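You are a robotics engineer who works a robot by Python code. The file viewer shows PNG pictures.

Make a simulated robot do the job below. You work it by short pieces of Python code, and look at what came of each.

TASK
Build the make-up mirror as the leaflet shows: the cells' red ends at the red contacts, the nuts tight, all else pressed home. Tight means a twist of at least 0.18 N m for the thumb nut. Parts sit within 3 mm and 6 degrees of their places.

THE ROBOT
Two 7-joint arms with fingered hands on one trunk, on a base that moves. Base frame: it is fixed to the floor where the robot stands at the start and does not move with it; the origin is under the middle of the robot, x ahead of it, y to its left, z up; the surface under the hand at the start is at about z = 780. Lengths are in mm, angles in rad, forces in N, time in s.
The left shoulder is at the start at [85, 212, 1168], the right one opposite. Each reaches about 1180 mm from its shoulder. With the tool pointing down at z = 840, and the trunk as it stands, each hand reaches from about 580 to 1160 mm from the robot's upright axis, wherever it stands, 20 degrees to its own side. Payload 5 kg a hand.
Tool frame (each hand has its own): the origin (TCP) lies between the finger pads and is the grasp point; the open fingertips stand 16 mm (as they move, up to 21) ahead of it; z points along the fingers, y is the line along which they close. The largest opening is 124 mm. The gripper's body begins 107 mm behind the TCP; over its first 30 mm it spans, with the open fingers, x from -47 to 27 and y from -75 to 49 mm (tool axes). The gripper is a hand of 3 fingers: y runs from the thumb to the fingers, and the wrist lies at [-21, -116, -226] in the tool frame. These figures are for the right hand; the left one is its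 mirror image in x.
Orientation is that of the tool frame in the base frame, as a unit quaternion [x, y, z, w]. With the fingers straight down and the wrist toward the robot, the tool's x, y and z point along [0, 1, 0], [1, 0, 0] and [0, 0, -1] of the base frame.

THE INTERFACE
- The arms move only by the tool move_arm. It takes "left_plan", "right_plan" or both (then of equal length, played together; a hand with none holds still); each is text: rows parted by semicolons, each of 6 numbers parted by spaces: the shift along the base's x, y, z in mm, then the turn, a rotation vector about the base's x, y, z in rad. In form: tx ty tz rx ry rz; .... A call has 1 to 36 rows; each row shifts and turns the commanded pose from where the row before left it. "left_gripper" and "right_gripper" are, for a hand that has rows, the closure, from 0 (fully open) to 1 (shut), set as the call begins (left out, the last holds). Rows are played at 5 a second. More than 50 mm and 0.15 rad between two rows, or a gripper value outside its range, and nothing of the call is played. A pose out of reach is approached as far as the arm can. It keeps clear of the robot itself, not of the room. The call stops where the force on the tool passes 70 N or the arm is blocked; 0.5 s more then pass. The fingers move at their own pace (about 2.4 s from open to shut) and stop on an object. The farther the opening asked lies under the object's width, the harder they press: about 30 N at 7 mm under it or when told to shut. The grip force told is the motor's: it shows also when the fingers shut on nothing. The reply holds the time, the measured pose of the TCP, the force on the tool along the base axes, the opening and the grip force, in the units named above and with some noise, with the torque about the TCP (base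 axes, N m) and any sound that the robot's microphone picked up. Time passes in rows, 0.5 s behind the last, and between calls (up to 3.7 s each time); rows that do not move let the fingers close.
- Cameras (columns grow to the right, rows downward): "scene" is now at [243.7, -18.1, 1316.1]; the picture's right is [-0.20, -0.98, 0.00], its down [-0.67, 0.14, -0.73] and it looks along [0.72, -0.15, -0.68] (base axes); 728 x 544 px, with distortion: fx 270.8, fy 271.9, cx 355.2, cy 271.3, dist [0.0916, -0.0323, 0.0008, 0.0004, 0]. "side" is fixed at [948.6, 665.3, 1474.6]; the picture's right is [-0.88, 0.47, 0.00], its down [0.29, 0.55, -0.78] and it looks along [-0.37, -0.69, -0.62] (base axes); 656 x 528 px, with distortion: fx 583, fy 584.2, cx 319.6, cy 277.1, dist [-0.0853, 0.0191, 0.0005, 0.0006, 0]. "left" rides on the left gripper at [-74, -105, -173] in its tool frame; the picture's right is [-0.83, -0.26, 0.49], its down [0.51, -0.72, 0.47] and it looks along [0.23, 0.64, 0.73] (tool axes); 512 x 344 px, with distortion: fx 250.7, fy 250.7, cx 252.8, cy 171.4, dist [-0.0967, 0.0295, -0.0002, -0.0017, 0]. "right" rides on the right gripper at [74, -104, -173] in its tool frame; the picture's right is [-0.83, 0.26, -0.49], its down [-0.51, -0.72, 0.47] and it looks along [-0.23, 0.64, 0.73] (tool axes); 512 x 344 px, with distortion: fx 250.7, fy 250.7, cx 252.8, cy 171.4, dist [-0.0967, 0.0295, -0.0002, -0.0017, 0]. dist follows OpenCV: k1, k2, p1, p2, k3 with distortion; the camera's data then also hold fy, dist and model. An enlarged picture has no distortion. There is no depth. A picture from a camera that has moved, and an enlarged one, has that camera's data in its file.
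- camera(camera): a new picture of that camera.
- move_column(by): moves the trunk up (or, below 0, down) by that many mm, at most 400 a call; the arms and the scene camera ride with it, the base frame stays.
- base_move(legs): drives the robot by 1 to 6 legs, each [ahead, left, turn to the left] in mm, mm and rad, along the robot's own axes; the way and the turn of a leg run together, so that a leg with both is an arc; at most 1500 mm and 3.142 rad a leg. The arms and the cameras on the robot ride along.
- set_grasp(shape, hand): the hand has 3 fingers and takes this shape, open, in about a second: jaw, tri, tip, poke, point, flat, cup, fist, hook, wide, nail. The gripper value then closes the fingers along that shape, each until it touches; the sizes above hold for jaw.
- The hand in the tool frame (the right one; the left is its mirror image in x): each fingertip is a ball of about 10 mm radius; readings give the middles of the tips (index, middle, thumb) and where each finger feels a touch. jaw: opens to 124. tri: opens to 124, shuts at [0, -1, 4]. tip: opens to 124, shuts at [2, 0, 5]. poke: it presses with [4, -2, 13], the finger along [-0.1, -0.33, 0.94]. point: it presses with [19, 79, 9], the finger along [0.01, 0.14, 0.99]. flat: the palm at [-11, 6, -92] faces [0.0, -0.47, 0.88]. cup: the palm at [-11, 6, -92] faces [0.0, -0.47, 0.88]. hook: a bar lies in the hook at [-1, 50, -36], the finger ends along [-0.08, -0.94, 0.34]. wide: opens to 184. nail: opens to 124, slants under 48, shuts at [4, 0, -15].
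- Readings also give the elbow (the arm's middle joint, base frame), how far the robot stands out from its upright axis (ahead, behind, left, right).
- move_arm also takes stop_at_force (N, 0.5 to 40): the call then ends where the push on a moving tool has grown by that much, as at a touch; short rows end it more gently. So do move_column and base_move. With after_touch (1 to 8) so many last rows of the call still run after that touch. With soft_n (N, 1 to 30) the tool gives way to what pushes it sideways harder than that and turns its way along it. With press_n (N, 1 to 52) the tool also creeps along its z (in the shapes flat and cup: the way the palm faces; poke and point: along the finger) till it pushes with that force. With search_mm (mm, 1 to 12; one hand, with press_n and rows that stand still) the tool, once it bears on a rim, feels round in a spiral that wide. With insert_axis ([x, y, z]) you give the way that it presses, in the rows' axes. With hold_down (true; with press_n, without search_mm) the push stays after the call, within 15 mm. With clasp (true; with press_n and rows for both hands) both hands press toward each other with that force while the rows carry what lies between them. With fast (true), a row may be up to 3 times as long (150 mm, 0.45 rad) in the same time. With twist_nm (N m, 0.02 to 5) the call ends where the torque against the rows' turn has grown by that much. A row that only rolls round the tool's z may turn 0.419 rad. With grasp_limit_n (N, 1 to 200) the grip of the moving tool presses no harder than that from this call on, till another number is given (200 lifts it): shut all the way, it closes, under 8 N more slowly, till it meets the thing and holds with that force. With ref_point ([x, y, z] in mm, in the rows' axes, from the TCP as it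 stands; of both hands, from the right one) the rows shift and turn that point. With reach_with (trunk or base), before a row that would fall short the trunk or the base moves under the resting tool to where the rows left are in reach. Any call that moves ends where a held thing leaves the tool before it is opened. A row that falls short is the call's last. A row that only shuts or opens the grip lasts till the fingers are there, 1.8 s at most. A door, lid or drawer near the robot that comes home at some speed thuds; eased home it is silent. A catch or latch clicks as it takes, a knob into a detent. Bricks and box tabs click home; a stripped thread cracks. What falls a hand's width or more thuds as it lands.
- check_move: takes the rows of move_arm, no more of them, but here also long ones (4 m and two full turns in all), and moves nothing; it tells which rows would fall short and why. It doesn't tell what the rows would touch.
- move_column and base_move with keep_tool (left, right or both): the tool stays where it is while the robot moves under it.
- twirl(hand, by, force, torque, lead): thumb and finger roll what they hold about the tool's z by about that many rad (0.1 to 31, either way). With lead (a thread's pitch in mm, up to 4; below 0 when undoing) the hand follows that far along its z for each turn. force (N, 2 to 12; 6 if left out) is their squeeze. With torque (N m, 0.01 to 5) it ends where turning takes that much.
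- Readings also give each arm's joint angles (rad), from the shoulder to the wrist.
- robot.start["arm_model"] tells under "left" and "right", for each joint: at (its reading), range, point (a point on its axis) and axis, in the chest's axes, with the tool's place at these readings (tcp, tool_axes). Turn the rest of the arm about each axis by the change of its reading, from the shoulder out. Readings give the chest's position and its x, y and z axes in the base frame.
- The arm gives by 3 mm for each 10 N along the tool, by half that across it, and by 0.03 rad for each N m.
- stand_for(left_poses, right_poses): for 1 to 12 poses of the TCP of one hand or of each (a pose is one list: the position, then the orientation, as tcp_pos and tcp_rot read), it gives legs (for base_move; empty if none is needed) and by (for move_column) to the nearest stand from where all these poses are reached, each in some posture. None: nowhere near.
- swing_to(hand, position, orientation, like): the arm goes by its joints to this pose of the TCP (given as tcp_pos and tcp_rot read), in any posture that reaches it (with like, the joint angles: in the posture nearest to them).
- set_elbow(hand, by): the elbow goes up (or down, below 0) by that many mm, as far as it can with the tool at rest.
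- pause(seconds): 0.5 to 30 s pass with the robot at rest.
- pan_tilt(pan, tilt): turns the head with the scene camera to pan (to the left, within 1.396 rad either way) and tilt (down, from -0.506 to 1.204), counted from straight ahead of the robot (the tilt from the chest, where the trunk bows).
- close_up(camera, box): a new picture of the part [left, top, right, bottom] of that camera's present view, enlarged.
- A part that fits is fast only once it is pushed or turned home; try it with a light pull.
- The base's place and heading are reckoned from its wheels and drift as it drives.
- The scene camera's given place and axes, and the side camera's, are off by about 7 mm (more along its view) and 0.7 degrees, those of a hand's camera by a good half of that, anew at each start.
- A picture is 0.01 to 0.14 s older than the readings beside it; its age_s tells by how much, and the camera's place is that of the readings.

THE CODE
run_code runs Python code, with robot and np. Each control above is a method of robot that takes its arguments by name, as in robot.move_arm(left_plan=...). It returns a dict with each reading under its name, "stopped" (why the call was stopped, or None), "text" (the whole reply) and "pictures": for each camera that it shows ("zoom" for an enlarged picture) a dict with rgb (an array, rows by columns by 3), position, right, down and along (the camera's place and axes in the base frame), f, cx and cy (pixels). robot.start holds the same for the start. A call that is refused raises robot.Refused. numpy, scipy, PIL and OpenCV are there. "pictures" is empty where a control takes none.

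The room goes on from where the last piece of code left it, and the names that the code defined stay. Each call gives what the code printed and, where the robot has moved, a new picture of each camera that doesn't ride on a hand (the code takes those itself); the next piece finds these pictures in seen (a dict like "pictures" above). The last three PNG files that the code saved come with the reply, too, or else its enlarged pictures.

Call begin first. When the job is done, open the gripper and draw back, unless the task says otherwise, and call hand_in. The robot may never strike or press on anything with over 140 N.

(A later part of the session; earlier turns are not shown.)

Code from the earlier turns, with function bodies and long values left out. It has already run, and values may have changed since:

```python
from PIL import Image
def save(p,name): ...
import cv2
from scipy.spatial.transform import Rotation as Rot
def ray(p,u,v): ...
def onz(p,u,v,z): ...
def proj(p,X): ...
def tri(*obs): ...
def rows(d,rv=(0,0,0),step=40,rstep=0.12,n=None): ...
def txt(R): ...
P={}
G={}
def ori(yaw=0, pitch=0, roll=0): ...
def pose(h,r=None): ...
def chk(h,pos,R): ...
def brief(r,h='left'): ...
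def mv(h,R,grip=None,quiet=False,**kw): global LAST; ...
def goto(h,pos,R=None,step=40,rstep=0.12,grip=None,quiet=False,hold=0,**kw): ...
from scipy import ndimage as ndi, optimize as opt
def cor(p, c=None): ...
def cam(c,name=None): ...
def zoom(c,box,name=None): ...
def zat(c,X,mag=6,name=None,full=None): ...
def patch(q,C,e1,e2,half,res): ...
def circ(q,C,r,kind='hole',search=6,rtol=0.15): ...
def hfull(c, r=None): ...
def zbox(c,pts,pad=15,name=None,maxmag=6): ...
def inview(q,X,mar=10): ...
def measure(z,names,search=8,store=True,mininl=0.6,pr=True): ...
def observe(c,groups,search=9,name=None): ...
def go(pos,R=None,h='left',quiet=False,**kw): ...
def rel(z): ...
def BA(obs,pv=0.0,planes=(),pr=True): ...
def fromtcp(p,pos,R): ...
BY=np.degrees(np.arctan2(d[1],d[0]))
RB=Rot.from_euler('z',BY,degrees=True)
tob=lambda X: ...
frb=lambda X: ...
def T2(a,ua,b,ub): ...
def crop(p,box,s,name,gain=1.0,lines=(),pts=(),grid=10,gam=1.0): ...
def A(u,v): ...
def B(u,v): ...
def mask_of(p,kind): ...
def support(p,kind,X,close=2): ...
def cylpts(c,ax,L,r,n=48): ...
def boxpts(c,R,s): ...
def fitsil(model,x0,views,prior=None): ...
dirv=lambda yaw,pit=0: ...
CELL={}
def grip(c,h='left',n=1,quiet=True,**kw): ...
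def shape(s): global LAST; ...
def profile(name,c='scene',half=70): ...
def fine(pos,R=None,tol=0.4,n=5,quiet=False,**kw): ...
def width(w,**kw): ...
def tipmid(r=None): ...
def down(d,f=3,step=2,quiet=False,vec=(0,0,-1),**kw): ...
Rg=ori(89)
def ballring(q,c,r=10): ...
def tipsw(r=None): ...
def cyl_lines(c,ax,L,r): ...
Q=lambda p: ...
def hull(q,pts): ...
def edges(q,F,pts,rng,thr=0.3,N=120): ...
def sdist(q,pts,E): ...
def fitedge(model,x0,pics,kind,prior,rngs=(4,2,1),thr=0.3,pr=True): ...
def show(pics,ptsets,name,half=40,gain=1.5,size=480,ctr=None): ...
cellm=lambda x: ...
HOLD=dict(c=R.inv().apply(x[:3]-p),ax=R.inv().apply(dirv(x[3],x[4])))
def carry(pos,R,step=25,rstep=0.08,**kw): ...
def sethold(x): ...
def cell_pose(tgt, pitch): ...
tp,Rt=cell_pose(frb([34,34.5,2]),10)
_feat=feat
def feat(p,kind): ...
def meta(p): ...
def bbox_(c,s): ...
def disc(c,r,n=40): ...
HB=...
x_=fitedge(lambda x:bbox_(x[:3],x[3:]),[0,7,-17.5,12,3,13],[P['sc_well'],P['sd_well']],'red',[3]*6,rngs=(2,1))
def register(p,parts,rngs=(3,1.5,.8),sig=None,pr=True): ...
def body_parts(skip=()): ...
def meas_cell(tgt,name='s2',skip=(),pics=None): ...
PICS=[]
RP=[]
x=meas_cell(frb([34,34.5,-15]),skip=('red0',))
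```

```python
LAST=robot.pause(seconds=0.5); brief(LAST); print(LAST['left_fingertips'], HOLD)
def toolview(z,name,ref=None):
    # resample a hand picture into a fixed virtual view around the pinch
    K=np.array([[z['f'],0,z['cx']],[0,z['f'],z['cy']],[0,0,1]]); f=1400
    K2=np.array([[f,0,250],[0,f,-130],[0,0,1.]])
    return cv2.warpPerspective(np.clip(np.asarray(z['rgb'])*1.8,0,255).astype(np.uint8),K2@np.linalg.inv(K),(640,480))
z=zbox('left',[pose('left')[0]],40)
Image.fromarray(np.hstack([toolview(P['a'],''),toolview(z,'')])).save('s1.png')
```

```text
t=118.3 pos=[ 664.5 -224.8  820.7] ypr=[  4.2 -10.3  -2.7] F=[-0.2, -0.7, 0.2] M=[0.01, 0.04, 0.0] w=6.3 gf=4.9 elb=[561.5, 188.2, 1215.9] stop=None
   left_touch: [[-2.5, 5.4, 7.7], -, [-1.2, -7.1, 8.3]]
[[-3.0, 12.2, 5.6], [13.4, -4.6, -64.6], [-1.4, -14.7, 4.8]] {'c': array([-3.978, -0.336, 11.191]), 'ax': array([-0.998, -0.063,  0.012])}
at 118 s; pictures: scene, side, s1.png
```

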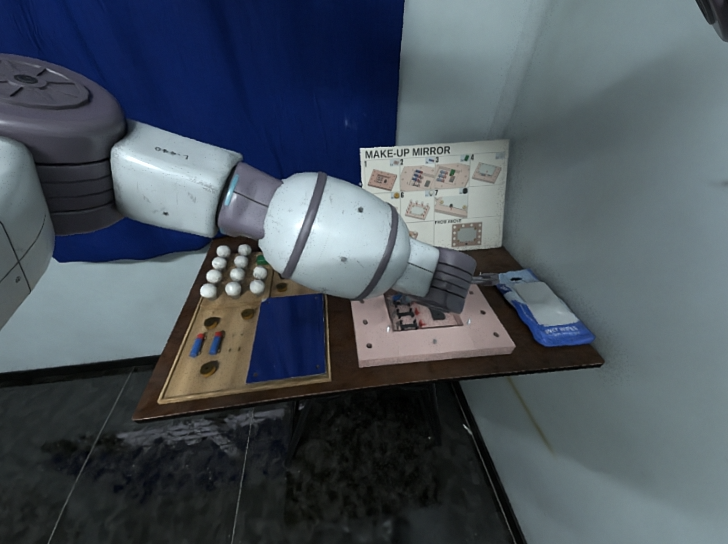

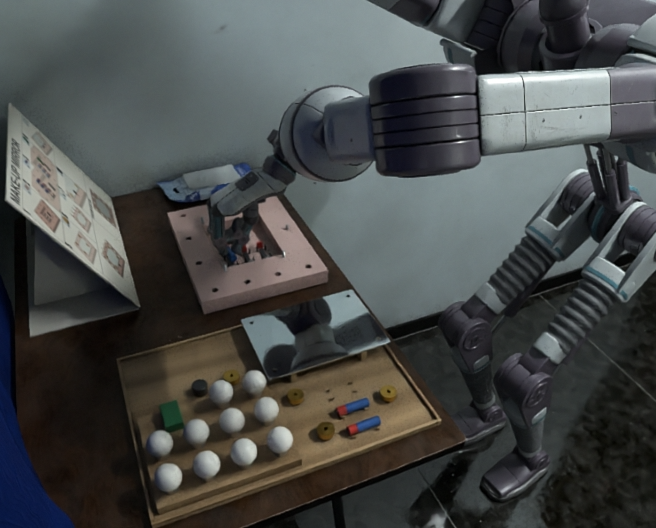

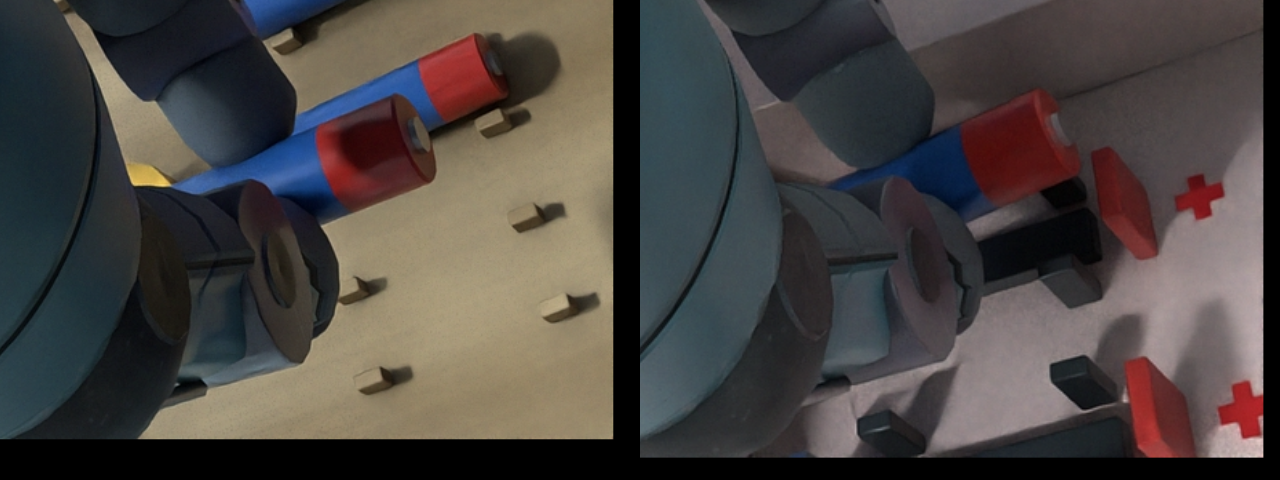

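```python
def fine(pos,R=None,tol=0.45,n=8,quiet=False,zt=1.2,**kw):
    pos=np.array(pos,float); r=LAST
    for i in range(n):
        p,Rc=pose('left'); d=pos-p; rv=(R*Rc.inv()).as_rotvec() if R is not None else np.zeros(3); a=np.linalg.norm(rv)
        if np.linalg.norm(d[:2])<tol and abs(d[2])<zt and a<0.012: break
        if i>1 and np.linalg.norm(d)>12: print('FAR',d); break
        g=0.65 if np.linalg.norm(d)<3 else 1; gr=1 if a>0.015 else 0.4
        RR=rows(d*g,rv*gr,25,0.08); r=mv('left',RR[:35]+([[0]*6] if len(RR)>1 else []),quiet=True,**kw)
        if r['stopped']: return r
    if not quiet: print('it',i,'err',(pose('left')[0]-pos).round(1),end=' '); brief(r)
    return r
def register(p,parts,rngs=(3,1.5,.8),sig=None,pr=True):
    q0=cor(p); parts=[(pts,k) for pts,k in parts if inview(q0,pts.mean(0),0)]
    sig=sig or (1.5 if p['cam']=='left' else 0.6); c0=np.mean([pts.mean(0) for pts,k in parts],0) if parts else 0
    def mk(x):
        q=dict(q0); R=Rot.from_rotvec(x[3:]*1e-3); q.update(position=c0+R.apply(q0['position']-c0)+x[:3],fixed=True)
        for k in ('right','down','along'): q[k]=R.apply(q0[k])
        return q
    x=np.zeros(6)
    if not parts: return mk(x)
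    sc=[((pts.mean(0)-q0['position'])@q0['along'])/q0['f'] for pts,k in parts]
    for rg in rngs:
        q=mk(x); Es=[edges(q,feat(p,k),pts,rg/s,0.3,50) for (pts,k),s in zip(parts,sc)]
        def f(x):
            q=mk(x); return np.concatenate([sdist(q,pts,E)*s for (pts,k),E,s in zip(parts,Es,sc) if len(E)>5]+[x/np.array([sig]*3+[4]*3)*0.7])
        loss=lambda z:np.where(np.arange(len(z))<len(z)-6,[np.log1p(z),1/(1+z),-1/(1+z)**2],[z,1+0*z,0*z])
        o=opt.least_squares(f,x,loss=loss,f_scale=0.12*rg+0.05,jac='3-point'); x=o.x
    e=f(x)[:-6]
    if pr: print('   reg',p['cam'],x.round(2),'inl',int((abs(e)<.3).sum()),'/',len(e))
    return mk(x)
x=meas_cell(frb([34,34.5,-15]),skip=('red0',),pics=list(PICS))
tp,Rt=cell_pose(frb([33.7,34.5,-2]),10)
fine(tp,Rt); print(LAST['left_fingertips'])
x=meas_cell(frb([34,34.5,-15]),skip=('red0',))
```

```text
reg scene [ 0.09  0.05 -0.08  0.23  0.14  0.12] inl 294 / 300
   reg side [-0.05 -0.04 -0.06 -0.65 -1.14  0.38] inl 282 / 312
   reg left [-1.45  0.21 -1.18  0.79 -0.07 -0.95] inl 117 / 150
   inliers [(37, 51), (44, 66), (39, 63)]
cell body [35.13 32.51 -0.8 ] yaw err 6.1 pitch 0.8 moved [-0.5 -0.4 -0.5 -0.1 -0.5]
it 4 err [-0.2 -0.1 -0.5] t=120.6 pos=[ 663.7 -222.8  819.1] ypr=[-1.9 -9.9 -1.9] F=[-0.3, 0.3, -0.9] M=[0.02, 0.01, 0.0] w=6.4 gf=5.0 elb=[562.3, 200.9, 1215.7] stop=None
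   left_touch: [[-1.5, 5.8, 8.0], -, [-0.2, -7.4, 8.3]]
[[-3.0, 12.2, 5.6], [13.4, -4.6, -64.6], [0.6, -13.8, 2.9]]
   reg scene [ 0.1  -0.06 -0.04  0.3  -0.8  -0.23] inl 314 / 329
   reg side [-0.03 -0.03 -0.08 -0.5  -1.19  0.59] inl 268 / 294
   reg left [-0.71  0.7  -0.42  0.79 -0.19 -0.9 ] inl 129 / 148
   inliers [(29, 37), (50, 78), (34, 62)]
cell body [33.06 35.63 -3.56] yaw err -6.0 pitch -1.4 moved [-0.4  1.3 -1.1 -6.  -1.5]
at 121 s; pictures: scene, side, s2.png
```

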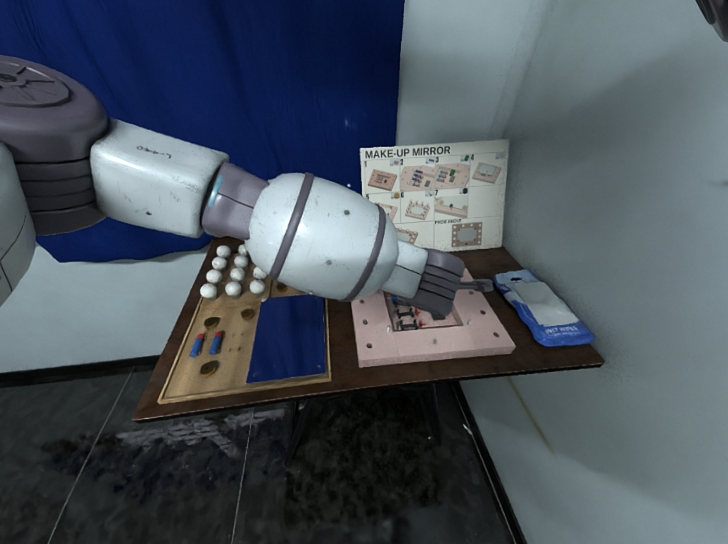

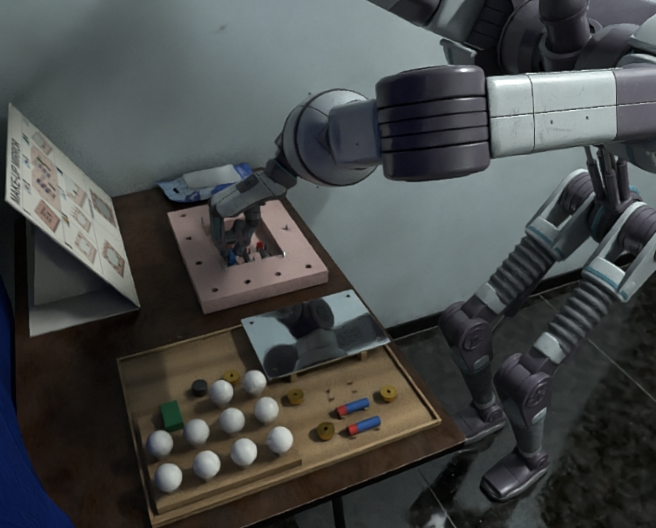

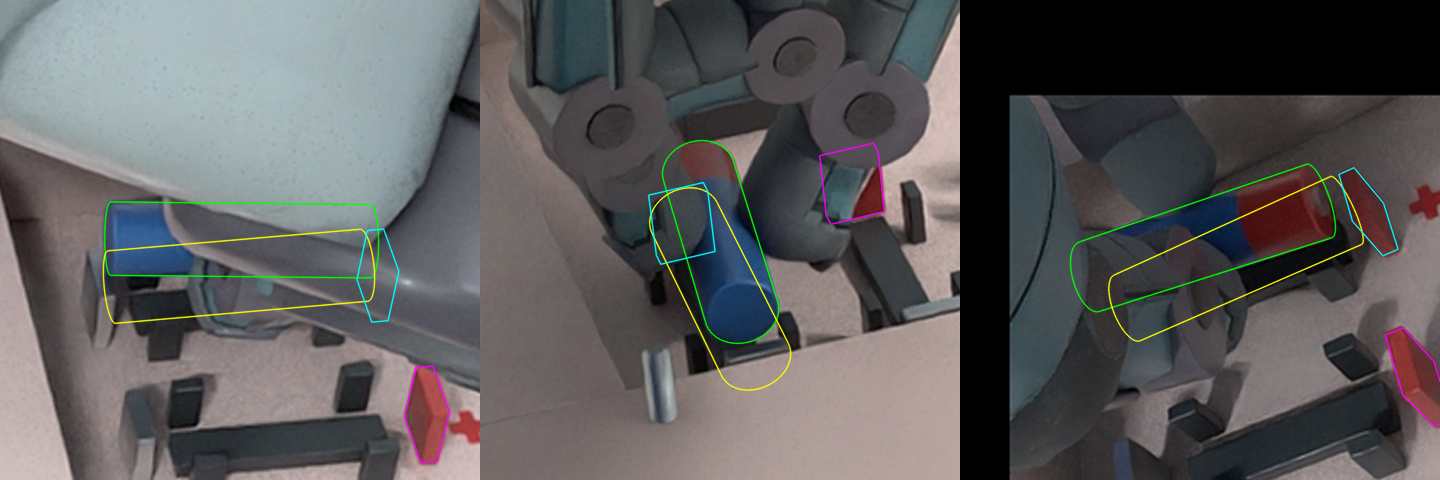

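```python
p,R=pose('left'); 
tp=p+RB.apply([0.6,-1.0,0]); Rt=Rot.from_euler('z',2.5,degrees=True)*R
fine(tp,Rt); print(LAST['left_fingertips'])
down(11,3,1); print(LAST['left_fingertips'])
x=meas_cell(frb([34,34.5,-15]),skip=('red0',))
```

```text
t=122.3 pos=[ 663.7 -222.3  820.7] ypr=[  0.5 -10.   -1.9] F=[0.2, -0.9, 0.2] M=[-0.01, 0.02, -0.01] w=0.0 gf=4.8 elb=[562.7, 202.6, 1211.4] stop=stopped in row 1 (left hand): the held thing left the tool; the commanded pose is now the measured one
   stopped in row 1 (left hand): the held thing left the tool; the commanded pose is now the measured one
[[-3.3, 7.7, 4.9], [13.1, -4.3, -56.4], [-0.2, -9.2, 3.2]]
t=123.8 pos=[ 664.8 -222.1  819.5] ypr=[  0.5 -10.   -1.9] F=[0.1, -0.8, 1.4] M=[-0.01, 0.01, -0.02] w=0.0 gf=8.4 elb=[562.7, 201.3, 1213.9] stop=stopped in row 5 (left hand): the force on the tool changed by as much as was asked; the commanded pose now lies on the row's line, as far along as the tool got
   stopped in row 5 (left hand): the force on the tool changed by as much as was asked; the commanded pose now lies on the row's line, as far along as the tool got
[[-5.0, 7.0, 4.8], [12.8, -2.8, -67.9], [-0.2, -7.3, 3.4]]
   reg scene [ 0.1  -0.08 -0.04  0.27 -0.58  0.05] inl 283 / 325
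   reg side [-0.03 -0.03 -0.06 -0.59 -1.17  0.56] inl 278 / 313
   reg left [-0.51  0.04 -1.31  0.89 -0.14 -0.66] inl 124 / 149
   inliers [0, (33, 49), (15, 41)]
cell body [35.53 36.58 -7.4 ] yaw err -2.6 pitch -9.5 moved [ 1.3 -0.  -4.2  1.  -8.1]
at 124 s; pictures: scene, side, s2.png
```

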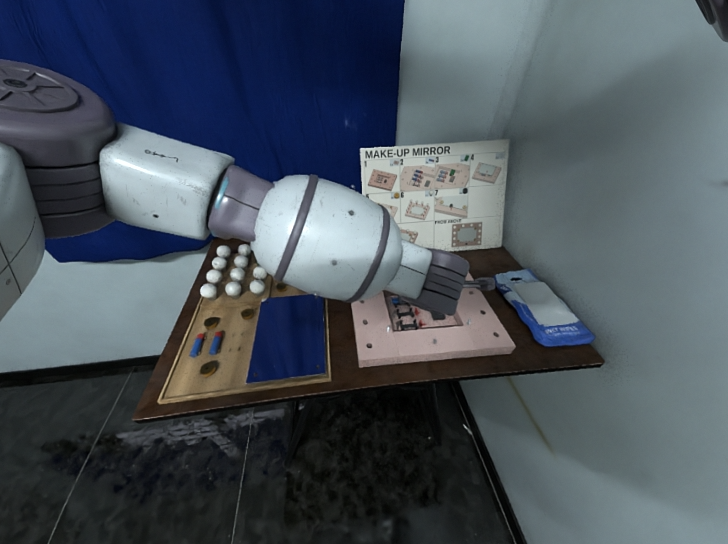

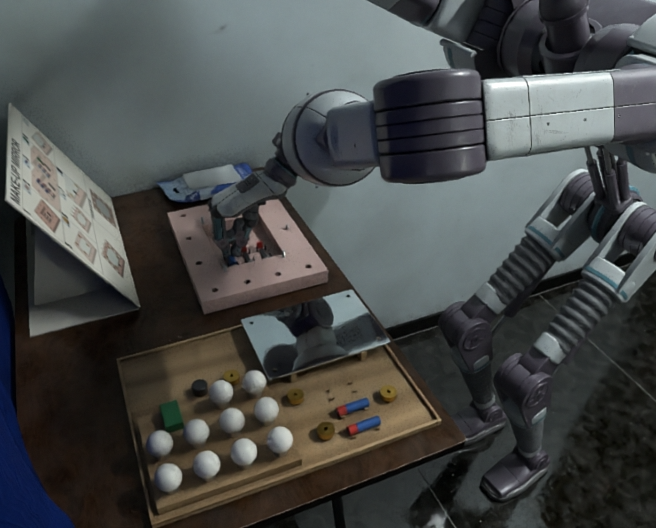

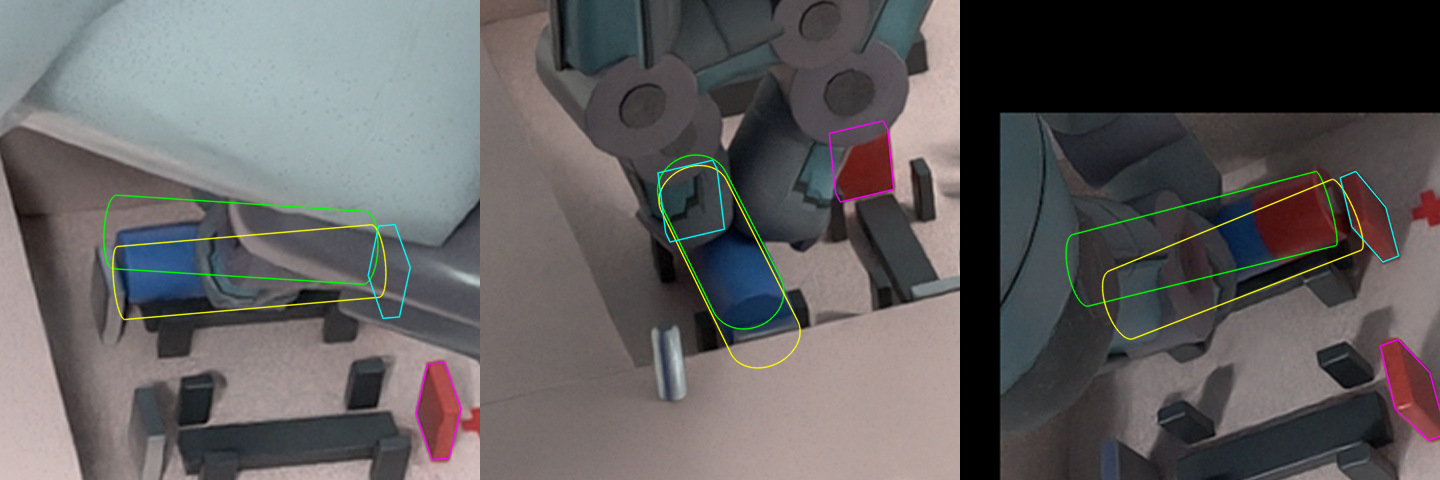

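```python
mv('left',rows([0,0,30],step=10))
go((660,-130,880),ori(-20))
def look_cell(x0,name='s2',skip=(),cams=('scene','side','left')):
    refs=[frb([bx,7,-18]) for bx in (34,-34)]+[np.array(x0[:3]),G['sockF'],frb([34,60,-15]),frb([-34,60,-15])]
    pics=[register(zbox(c,refs,14),body_parts(skip)) for c in cams]; RP[:]=pics
    return fit_cell(x0,name)
def fit_cell(x0,name='s2'):
    x=fitedge(cellm,x0,RP,'cell',[3,3,5,5,8],rngs=(5,3,1.5,1,.7)); b=tob(x[:3]); print('cell body',b.round(2),'yaw err %.1f pitch %.1f'%(x[3]-BY+90,x[4]))
    if name: show(RP,[cellm(x),cellm([*frb([34*round(b[0]/34),34.5,-15.2]),BY-90,0])],name,40)
    return x
SCN=[cam('scene')]
x=look_cell([*frb([34,34.5,-9]),BY-90,0],skip=('red0',))
```

```text
t=124.9 pos=[ 663.7 -224.2  848.5] ypr=[  0.5 -10.   -1.9] F=[0.2, -0.3, 0.5] M=[0.01, 0.01, 0.01] w=0.0 gf=8.3 elb=[562.9, 206.6, 1231.2] stop=None
t=128.0 pos=[ 660.7 -130.3  880.3] ypr=[-20.   -0.1   0.1] F=[-0.6, 0.2, 0.3] M=[-0.01, 0.0, 0.0] w=0.0 gf=8.0 elb=[533.1, 337.8, 1275.1] stop=None
   reg scene [ 0.16 -0.12 -0.13  0.52 -0.76 -0.41] inl 484 / 503
   reg side [-0.    0.06 -0.04 -0.55 -0.17 -0.44] inl 242 / 252
   reg left [-0.63  0.98  1.67  0.07 -1.03 -1.14] inl 179 / 194
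   inliers [(69, 110), (69, 90), (38, 105)]
cell body [ 34.15  33.02 -10.33] yaw err 1.4 pitch -4.9
at 133 s; pictures: scene, side, s2.png
```

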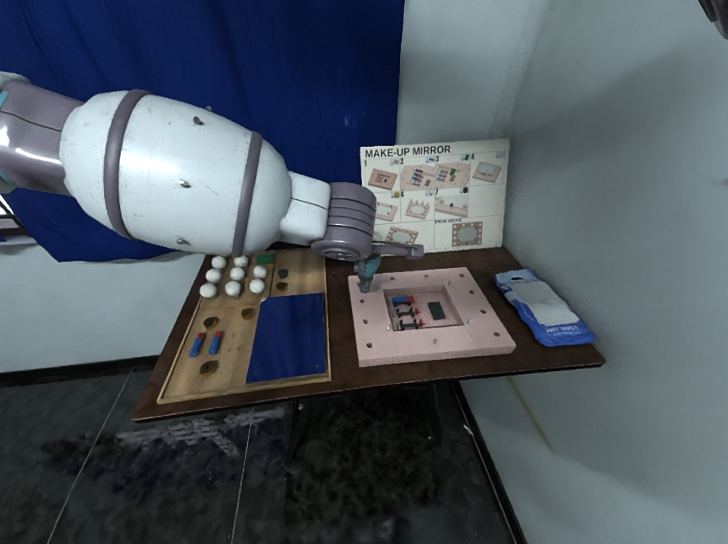

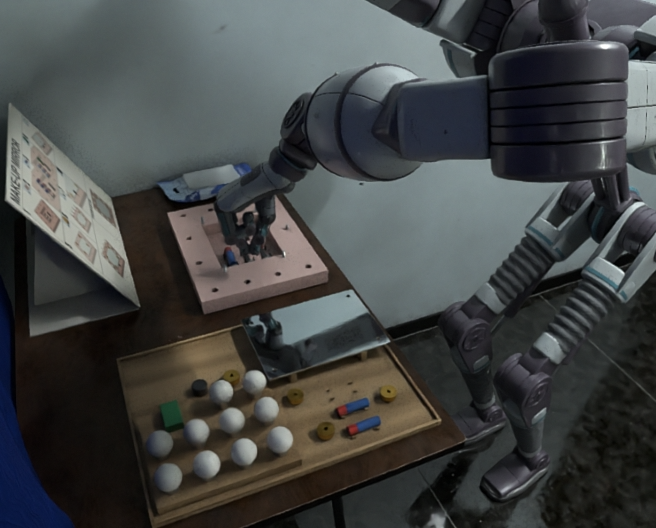

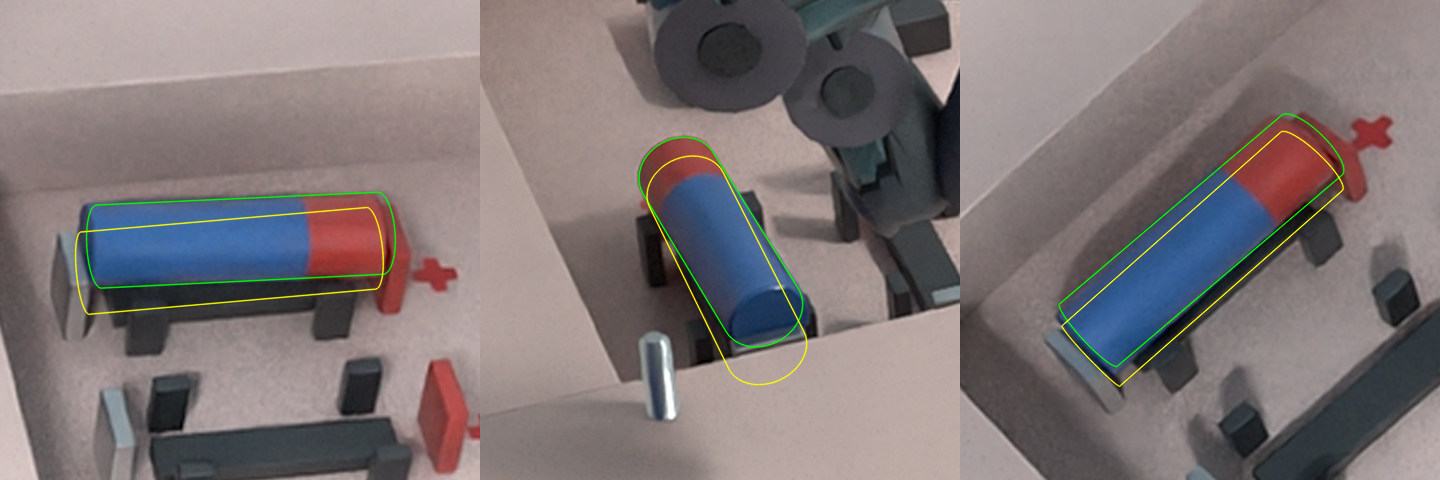

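```python
go((660,-150,900),ori(BY,10))
r=shape('poke'); print(r['left_fingertips'],r['left_grip_width'])
r=grip(0.0,grasp_limit_n=200); print(r['left_fingertips'],r['left_grip_width'])
p,R=pose('left'); z=zbox('side',[p+[0,0,25]],65,'a'); q=cor(z)
crop(z,(0,0,656,528),1.3,'a',1.6,lines=[ballring(q,t) for t in tipsw()],pts=[p+R.apply([-4,-2,13])],grid=0,gam=.8)
```

```text
t=139.3 pos=[ 660.3 -150.2  898.2] ypr=[-6.  -9.9  0.2] F=[-0.9, 0.3, 0.2] M=[-0.01, 0.0, -0.05] w=0.0 gf=8.6 elb=[542.2, 292.0, 1275.7] stop=None
[[-4.7, 8.6, 5.6], [12.6, -4.6, -49.9], [-13.8, -0.9, -45.5]] 0.0
[[-4.7, 1.5, 4.2], [13.5, -3.9, -57.4], [-8.9, -4.0, -49.6]] 0.0
at 143 s; pictures: scene, side, a.png
```

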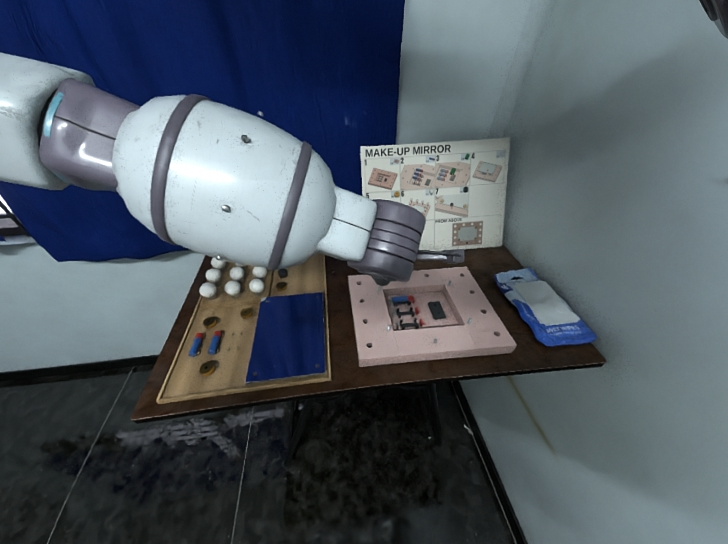

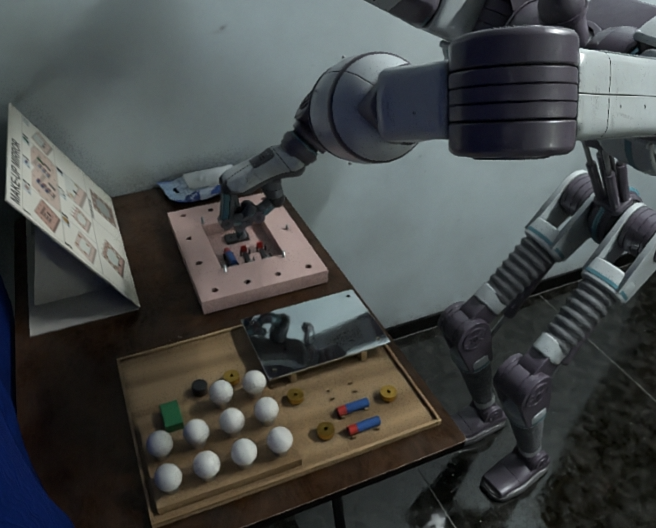

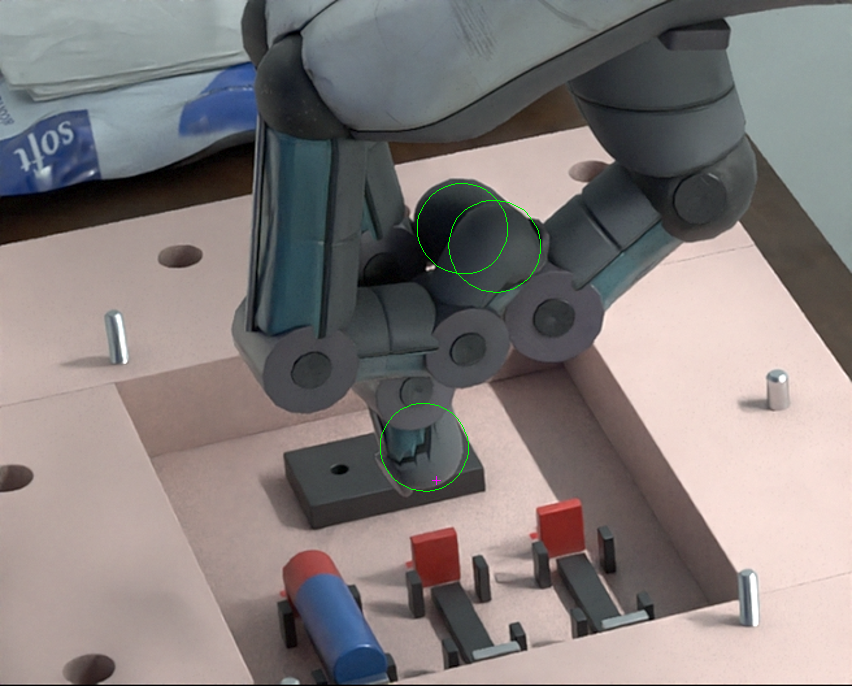

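```python
BALL=np.array([-4.7,1.5,4.2])
def poke_at(X,R,dist=20,f=15,step=1,pre=25):
    X=np.array(X,float); tp=X+[0,0,10]-R.apply(BALL)
    fine(tp+[0,0,pre],R,tol=1.5,quiet=True); fine(tp,R,tol=.7)
    r=down(dist,f,step); p,Rc=pose('left'); print('ball bottom (body)',tob(p+Rc.apply(np.array(r['left_fingertips'][0]))-[0,0,10]).round(1)); return r
poke_at(frb([33.5,36,3]),ori(BY,10),18,15)
```

```text
it 5 err [ 0.   0.3 -1. ] t=155.5 pos=[ 663.  -220.7  826. ] ypr=[-6.  -9.9  0.2] F=[1.4, 0.6, -0.6] M=[0.0, 0.02, 0.0] w=0.0 gf=0.2 elb=[561.1, 211.4, 1219.5] stop=None
t=160.0 pos=[ 664.3 -221.6  814.4] ypr=[ -5.7 -10.6  -0.3] F=[0.8, -0.7, 12.8] M=[-0.08, 0.01, -0.02] w=0.0 gf=0.1 elb=[562.8, 209.3, 1206.8] stop=None
   left_touch: [[-3.8, -0.2, 11.5], -, -]
   heard: snap
ball bottom (body) [33.3 35.6 -9.8]
at 160 s; pictures: scene, side
```

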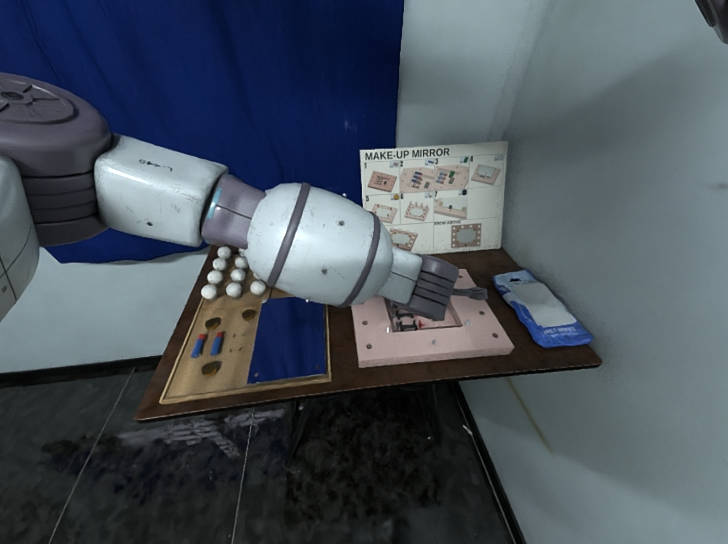

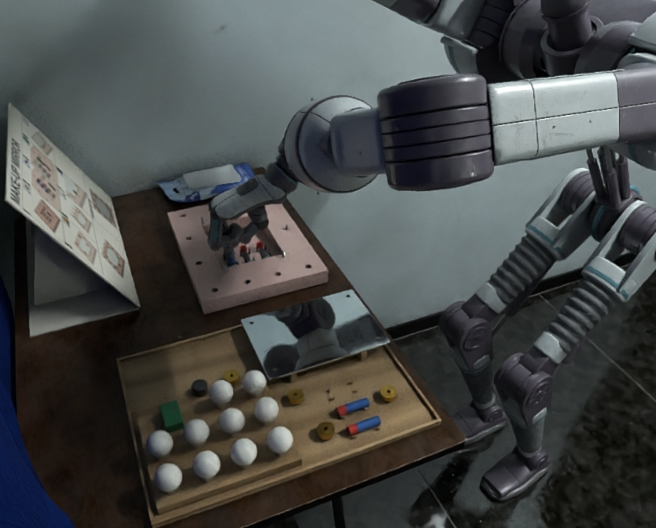

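```python
mv('left',rows([0,0,40],step=10),quiet=True)
go((650,-60,900),ori(10))
SCN=[cam('scene')]
x=look_cell([*frb([34,34,-15]),BY-90,0],skip=('red0',),cams=('scene','side'))
shape('tip'); width(21)
go((642,198,860),ori(89))
c=CELL[1][:3]; tp=c-Rg.apply([-2,-1,0])
fine([tp[0],tp[1],810],Rg)
down(12,2.5,1)
zbox('scene',[c+[0,0,15]],50,'b')
```

```text
t=163.0 pos=[650.  -60.2 900.5] ypr=[10.  -0.2  0.1] F=[0.0, -0.1, -0.4] M=[0.01, 0.0, 0.0] w=0.0 gf=0.1 elb=[531.1, 360.8, 1270.0] stop=None
   reg scene [ 0.08 -0.18  0.1   0.41 -0.66 -0.51] inl 517 / 525
   reg side [ 0.01  0.04 -0.06 -0.48 -0.43 -0.16] inl 297 / 317
   inliers [(64, 107), (43, 68)]
cell body [ 34.05  33.23 -15.24] yaw err -1.2 pitch -0.2
t=170.6 pos=[641.8 199.4 859.1] ypr=[89.2  0.2 -0. ] F=[1.2, -0.8, 0.2] M=[0.0, -0.01, -0.03] w=18.5 gf=0.1 elb=[481.9, 474.6, 1237.8] stop=None
it 7 err [ 0.3  0.3 -0.3] t=175.1 pos=[640.3 199.5 809.7] ypr=[88.9  0.   0. ] F=[0.1, -0.5, -0.1] M=[-0.01, 0.0, 0.0] w=18.5 gf=0.0 elb=[486.6, 468.1, 1206.2] stop=None
t=177.4 pos=[639.4 199.2 803. ] ypr=[88.9 -0.1  0. ] F=[0.2, -0.1, 0.4] M=[0.02, 0.01, 0.0] w=21.4 gf=0.1 elb=[485.2, 472.7, 1204.3] stop=stopped in row 9 (left hand): the force on the tool changed by as much as was asked; the commanded pose now lies on the row's line, as far along as the tool got
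   stopped in row 9 (left hand): the force on the tool changed by as much as was asked; the commanded pose now lies on the row's line, as far along as the tool got
at 177 s; pictures: scene, side, s2.png, b.png
```

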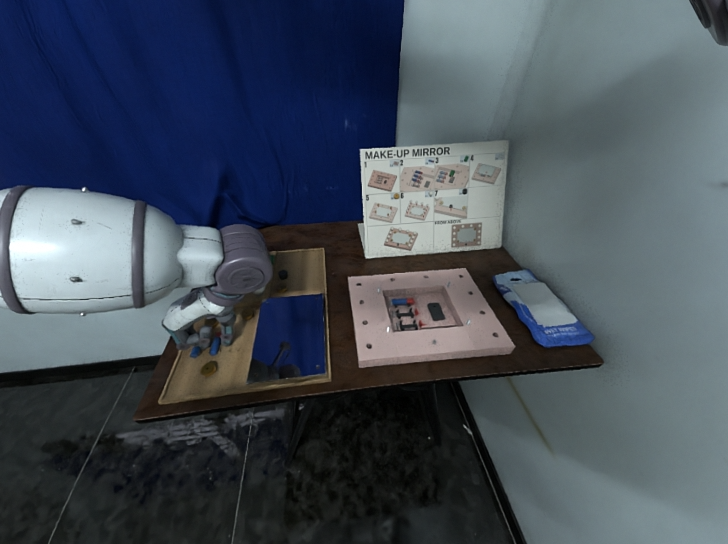

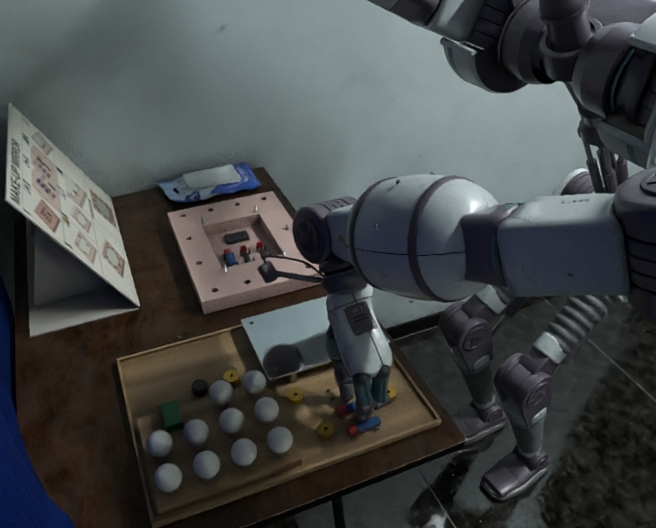

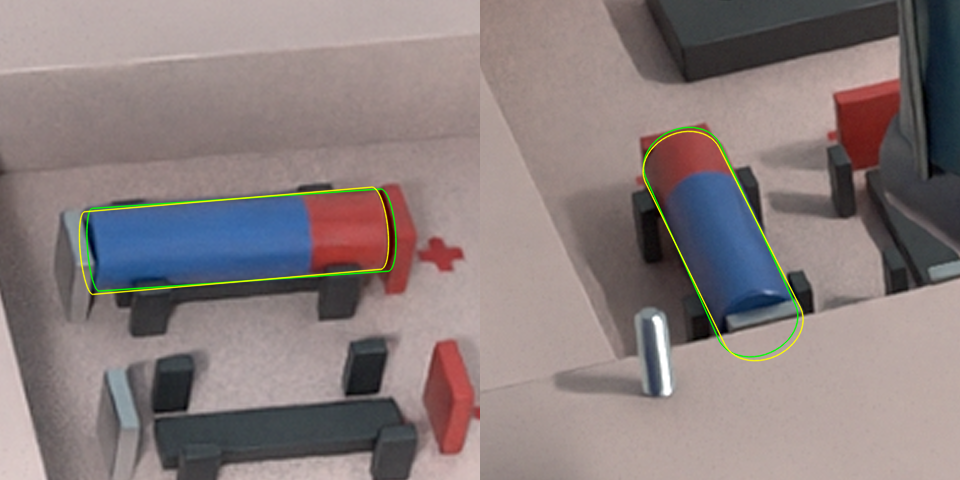

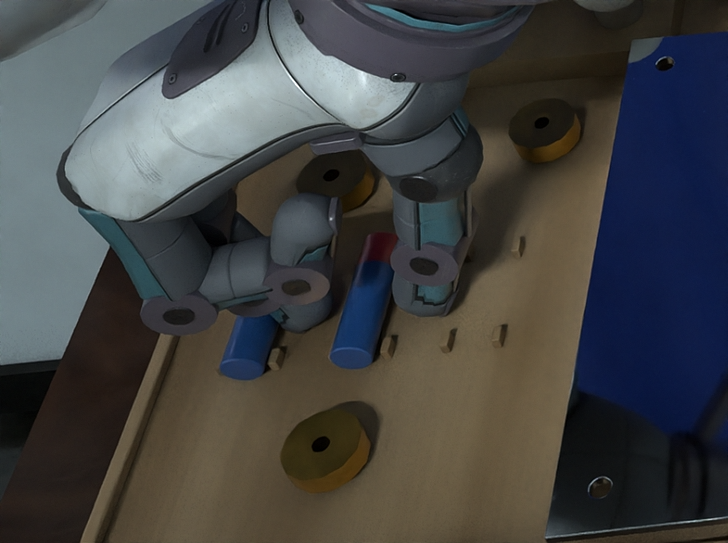

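```python
_feat2=feat
def feat(p,kind):
    if kind=='blue':
        if 'Fblue' not in p:
            im=ndi.gaussian_filter(np.asarray(p['rgb']).astype(float),(0.8,0.8,0)); p['Fblue']=np.clip((im[...,2]-im[...,0])/(im.sum(2)+20)/0.3,-0.1,1.2)
        return p['Fblue']
    return _feat2(p,kind)
def fitmulti(model,x0,pics,prior,rngs=(3,1.5,1,.7),thr=0.3,pr=True):
    # model(x) -> list of (points, kind, weight)
    x=np.array(x0,float); x0=x.copy(); qs=[Q(p) for p in pics]
    for rg in rngs:
        parts=model(x); J=[]
        for q,p in zip(qs,pics):
            for i,(pts,k,w) in enumerate(parts):
                s=((pts.mean(0)-q['position'])@q['along'])/q['f']; E=edges(q,feat(p,k),pts,rg/s,thr,int(120*w))
                if len(E)>2: J.append((q,i,E,s))
        def f(x):
            parts=model(x); return np.concatenate([sdist(q,parts[i][0],E)*s for q,i,E,s in J]+[(x-x0)/np.array(prior)*0.3])
        o=opt.least_squares(f,x,loss='cauchy',f_scale=0.12*rg+0.05,jac='3-point'); x=o.x
    if pr: print('   inliers',[(q['cam'],i,int((abs(sdist(q,model(x)[i][0],E)*s)<0.35).sum()),len(E)) for q,i,E,s in J])
    return x
c0=CELL[0]; xb=fitedge(lambda x:cylpts(c0[:3]+dirv(c0[3])*x[0],dirv(c0[3]),x[1],x[2]),[-6,36,6.9],[P['sc_cells'],P['sd_cells']],'blue',[3,3,1]); print('blue part',xb)
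cell2=lambda x:[(cellm(x),'cell',0.5),(cylpts(x[:3]+dirv(x[3],x[4])*xb[0],dirv(x[3],x[4]),xb[1],xb[2]),'blue',1)]
xx=fitmulti(cell2,[*frb([34,34,-15]),BY-90,0],RP,[3,3,3,5,5]); print('seated',tob(xx[:3]),xx[3]-BY+90,xx[4])
def meas_cell(tgt,name='s2',skip=(),pics=None):
    p,R=pose('left'); cc=p+R.apply(HOLD['c']); ax=R.apply(HOLD['ax'])
    if pics is None:
        refs=[frb([bx,7,-18]) for bx in (34,-34)]
        pics=[zbox('scene',[cc,tgt,*refs,G['sockF']],35),zbox('side',[cc,tgt,*refs,G['sockF']],35),zbox('left',[cc,tgt,*refs,G['sockF'],G['sockN']],25)]
    PICS[:]=pics
    pics=[register(z,body_parts(skip)) for z in pics]; RP[:]=pics
    x0=np.array([*cc,np.degrees(np.arctan2(ax[1],ax[0])),np.degrees(np.arcsin(ax[2]))])
    x=fitmulti(cell2,x0,pics,[3,3,3,4,4],rngs=(4,3,1.5,1,.7)); print('cell body',tob(x[:3]).round(2),'yaw err %.1f pitch %.1f'%(x[3]-BY+90,x[4]),'moved',(x-x0).round(1))
    show(pics,[cellm(x),cellm([*tgt,BY-90,0])],name,45); sethold(x); return x
r=mv('left',[[0]*6]*2,press_n=3)
r=grip(1.0,n=5,quiet=False,grasp_limit_n=5,press_n=3); print(r['left_fingertips'])
r=mv('left',rows([0,0,16],step=8)+rows([0,0,40],step=20)); print(r['left_fingertips'])
```

```text
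inliers [(104, 120), (41, 99)]
blue part [-6.611 35.414  6.787]
   inliers [('scene', 0, 27, 52), ('scene', 1, 75, 120), ('side', 0, 17, 32), ('side', 1, 70, 86)]
seated [ 34.047  34.262 -15.106] -1.5627872031972316 -0.07851816158036101
t=178.1 pos=[639.4 199.3 802.8] ypr=[88.9 -0.1  0. ] F=[-0.5, 0.0, 5.2] M=[0.14, -0.02, 0.0] w=21.0 gf=0.0 elb=[485.2, 472.7, 1204.3] stop=None
   left_touch: [[-5.7, 22.8, 17.8], -, -]
t=179.9 pos=[639.3 198.9 803.4] ypr=[88.9 -0.1  0. ] F=[-0.4, 1.1, 2.9] M=[0.03, -0.03, 0.01] w=4.3 gf=5.0 elb=[489.2, 470.9, 1203.4] stop=None
   left_touch: [[-3.5, 7.7, 9.8], -, [-1.0, -6.9, 8.2]]
[[-2.6, 12.7, 6.4], [13.3, -4.4, -66.8], [-0.2, -14.1, 3.7]]
t=181.3 pos=[639.2 197.5 857.9] ypr=[88.9  0.   0. ] F=[-1.5, -0.3, -0.6] M=[0.02, 0.0, 0.02] w=4.3 gf=5.4 elb=[480.4, 470.8, 1236.8] stop=None
   left_touch: [[-2.2, 6.9, 9.1], -, [-1.2, -6.9, 8.6]]
[[-2.6, 12.7, 6.4], [12.8, -4.3, -67.9], [0.1, -14.5, 3.5]]
at 181 s; pictures: scene, side
```

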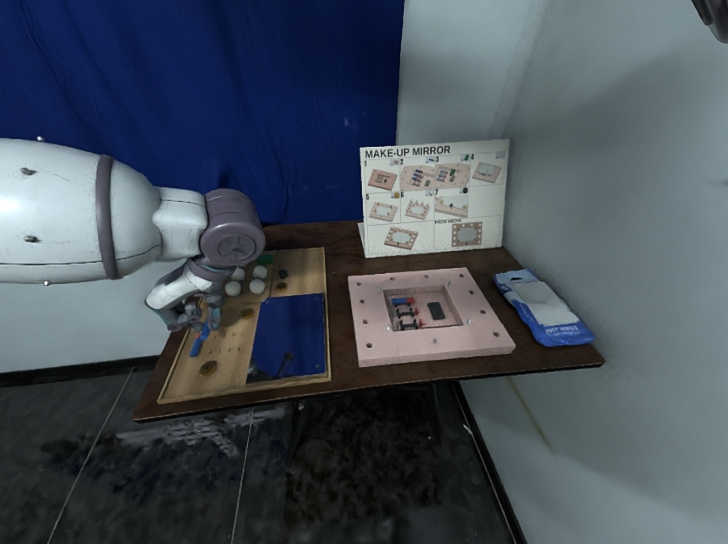

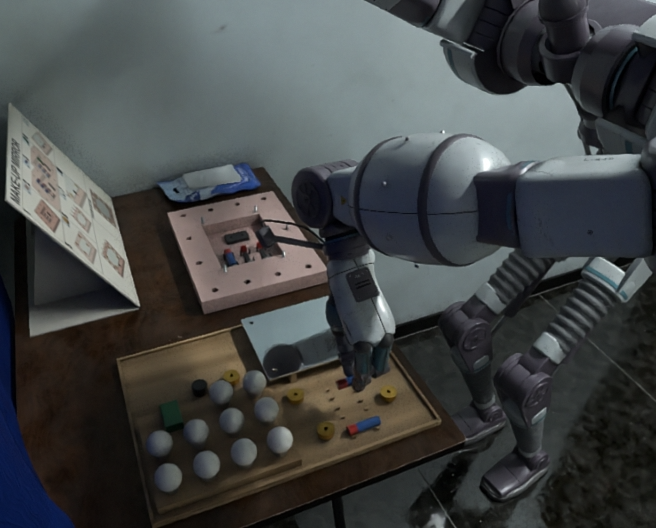

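```python
HOLD.update(c=np.array([-2.5,-0.5,11.]),ax=np.array([-0.995,-0.1,0.]))
tgt=frb([-34,34.3,-15]); tp,Rt=cell_pose(frb([-33,34.3,3]),-18)
p,R=pose('left')
RR=rows(tp+[0,0,35]-p,(Rt*R.inv()).as_rotvec(),32,0.12)+rows([0,0,-35],step=12)
print(robot.check_move(left_plan=txt(RR))['text'])
r=mv('left',RR); print(r['left_fingertips'])
if not r['stopped']: x=meas_cell(tgt,skip=('red0','red2'))
```

```text
every row is in reach
left fingertips at the last pose, as now bent (base frame): [[614.0, -220.0, 814.0], [621.0, -206.0, 890.0], [588.0, -217.0, 824.0]]
t=185.0 pos=[ 603.5 -217.2  822.8] ypr=[ 0.3 18.   1.9] F=[-0.2, -0.7, -1.2] M=[0.02, 0.04, -0.05] w=4.3 gf=5.5 elb=[562.7, 218.0, 1203.9] stop=None
   left_touch: [[-2.7, 5.3, 9.3], -, [-0.8, -7.2, 7.8]]
[[-2.6, 12.7, 6.4], [12.8, -4.3, -67.9], [0.1, -14.5, 3.5]]
   reg scene [ 0.13 -0.14 -0.09  0.64 -0.09 -0.1 ] inl 306 / 326
   reg side [ 0.    0.03 -0.05 -0.41 -0.35 -0.23] inl 235 / 246
   reg left [ 0.65  1.12  0.15  0.05 -0.15  0.17] inl 95 / 100
   inliers [('scene', 0, 24, 32), ('scene', 1, 46, 68), ('side', 0, 32, 46), ('side', 1, 82, 93), ('left', 0, 27, 32), ('left', 1, 30, 35)]
cell body [-32.1   35.09   2.82] yaw err 0.1 pitch -1.2 moved [-0.3 -0.8  0.5  0.  -1.1]
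at 185 s; pictures: scene, side, s2.png
```

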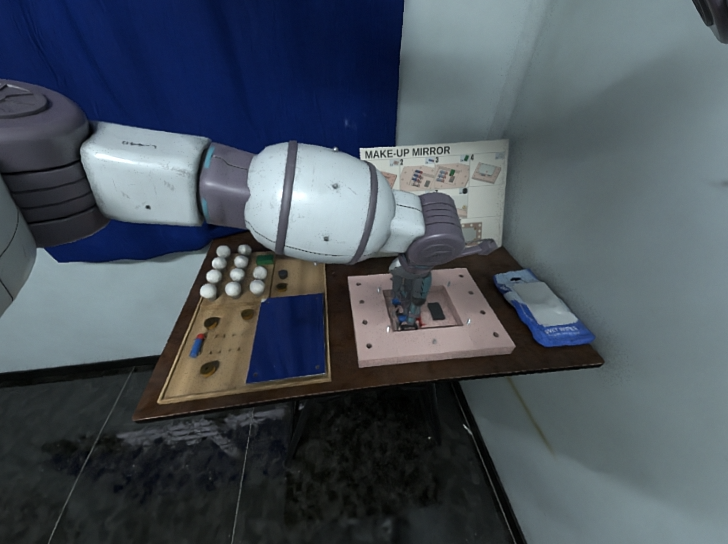

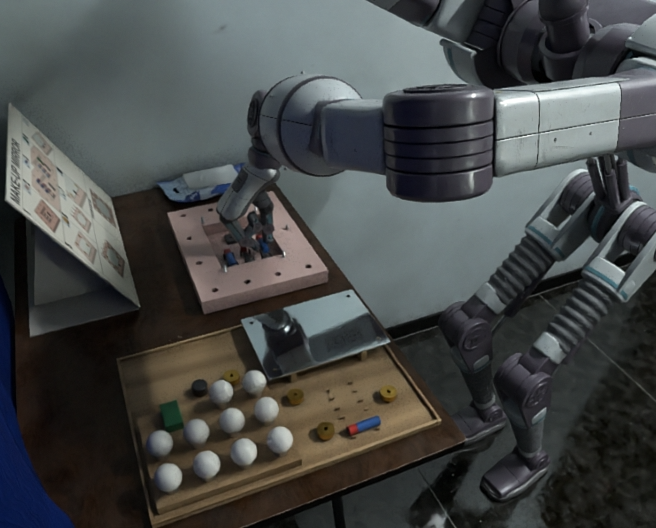

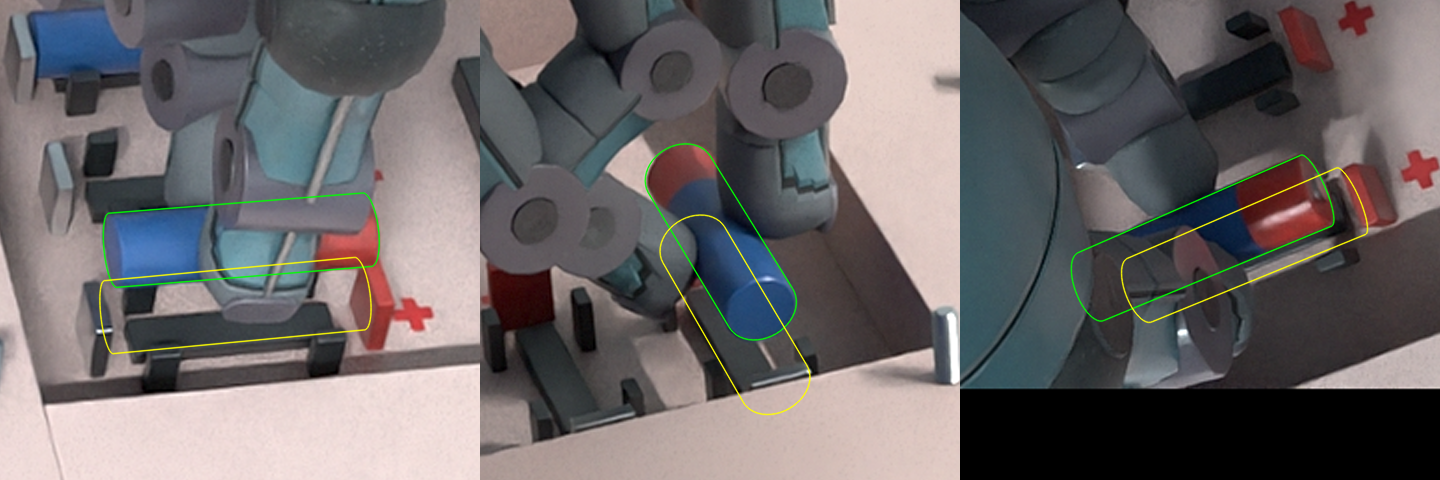

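```python
def cellnow():
    p,R=pose('left'); return tob(p+R.apply(HOLD['c']))
d=RB.apply(np.array([-33.2,34.3,-1])-cellnow())
r=mv('left',rows(d,n=2)); print(cellnow())
d=RB.apply(np.array([-33.2,34.3,-9])-cellnow()); 
r=mv('left',rows([d[0],d[1],-2],n=1)+rows([0,0,d[2]+2],step=1.5),stop_at_force=2.5); print(cellnow(),r['left_fingertips'])
x=meas_cell(tgt,skip=('red0','red2'))
```

```text
t=185.7 pos=[ 602.3 -218.9  819.3] ypr=[ 0.2 18.   1.9] F=[0.5, -0.1, 0.1] M=[0.0, -0.08, 0.02] w=4.3 gf=5.0 elb=[563.8, 220.5, 1201.2] stop=None
   left_touch: [[-1.6, 5.6, 9.1], -, [-1.3, -7.0, 8.0]]
[-33.127  33.285  -0.684]
t=187.5 pos=[ 601.7 -217.3  814. ] ypr=[ 0.2 18.   1.9] F=[-0.5, -0.6, 1.2] M=[0.02, 0.0, 0.0] w=4.4 gf=5.6 elb=[563.2, 217.4, 1196.5] stop=stopped in row 6 (left hand): the force on the tool changed by as much as was asked; the commanded pose now lies on the row's line, as far along as the tool got
   left_touch: [[-2.2, 5.1, 9.4], -, [-2.0, -5.7, 8.1]]
   stopped in row 6 (left hand): the force on the tool changed by as much as was asked; the commanded pose now lies on the row's line, as far along as the tool got
[-33.886  34.816  -5.984] [[-2.8, 12.6, 5.7], [12.4, -3.7, -68.9], [-1.4, -14.6, 3.0]]
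   reg scene [ 0.13 -0.09 -0.12  0.54  0.01 -0.1 ] inl 305 / 306
   reg side [-0.01  0.04 -0.03 -0.41 -0.32 -0.29] inl 224 / 234
   reg left [-0.08  0.36 -0.1   0.19 -0.15  0.01] inl 93 / 100
   inliers [('scene', 0, 21, 29), ('scene', 1, 54, 81), ('side', 0, 27, 44), ('side', 1, 61, 86), ('left', 0, 17, 29), ('left', 1, 20, 43)]
cell body [-34.12  34.66  -8.88] yaw err -0.6 pitch -12.1 moved [ -0.3  -0.1  -2.9  -0.6 -11. ]
at 188 s; pictures: scene, side, s2.png
```

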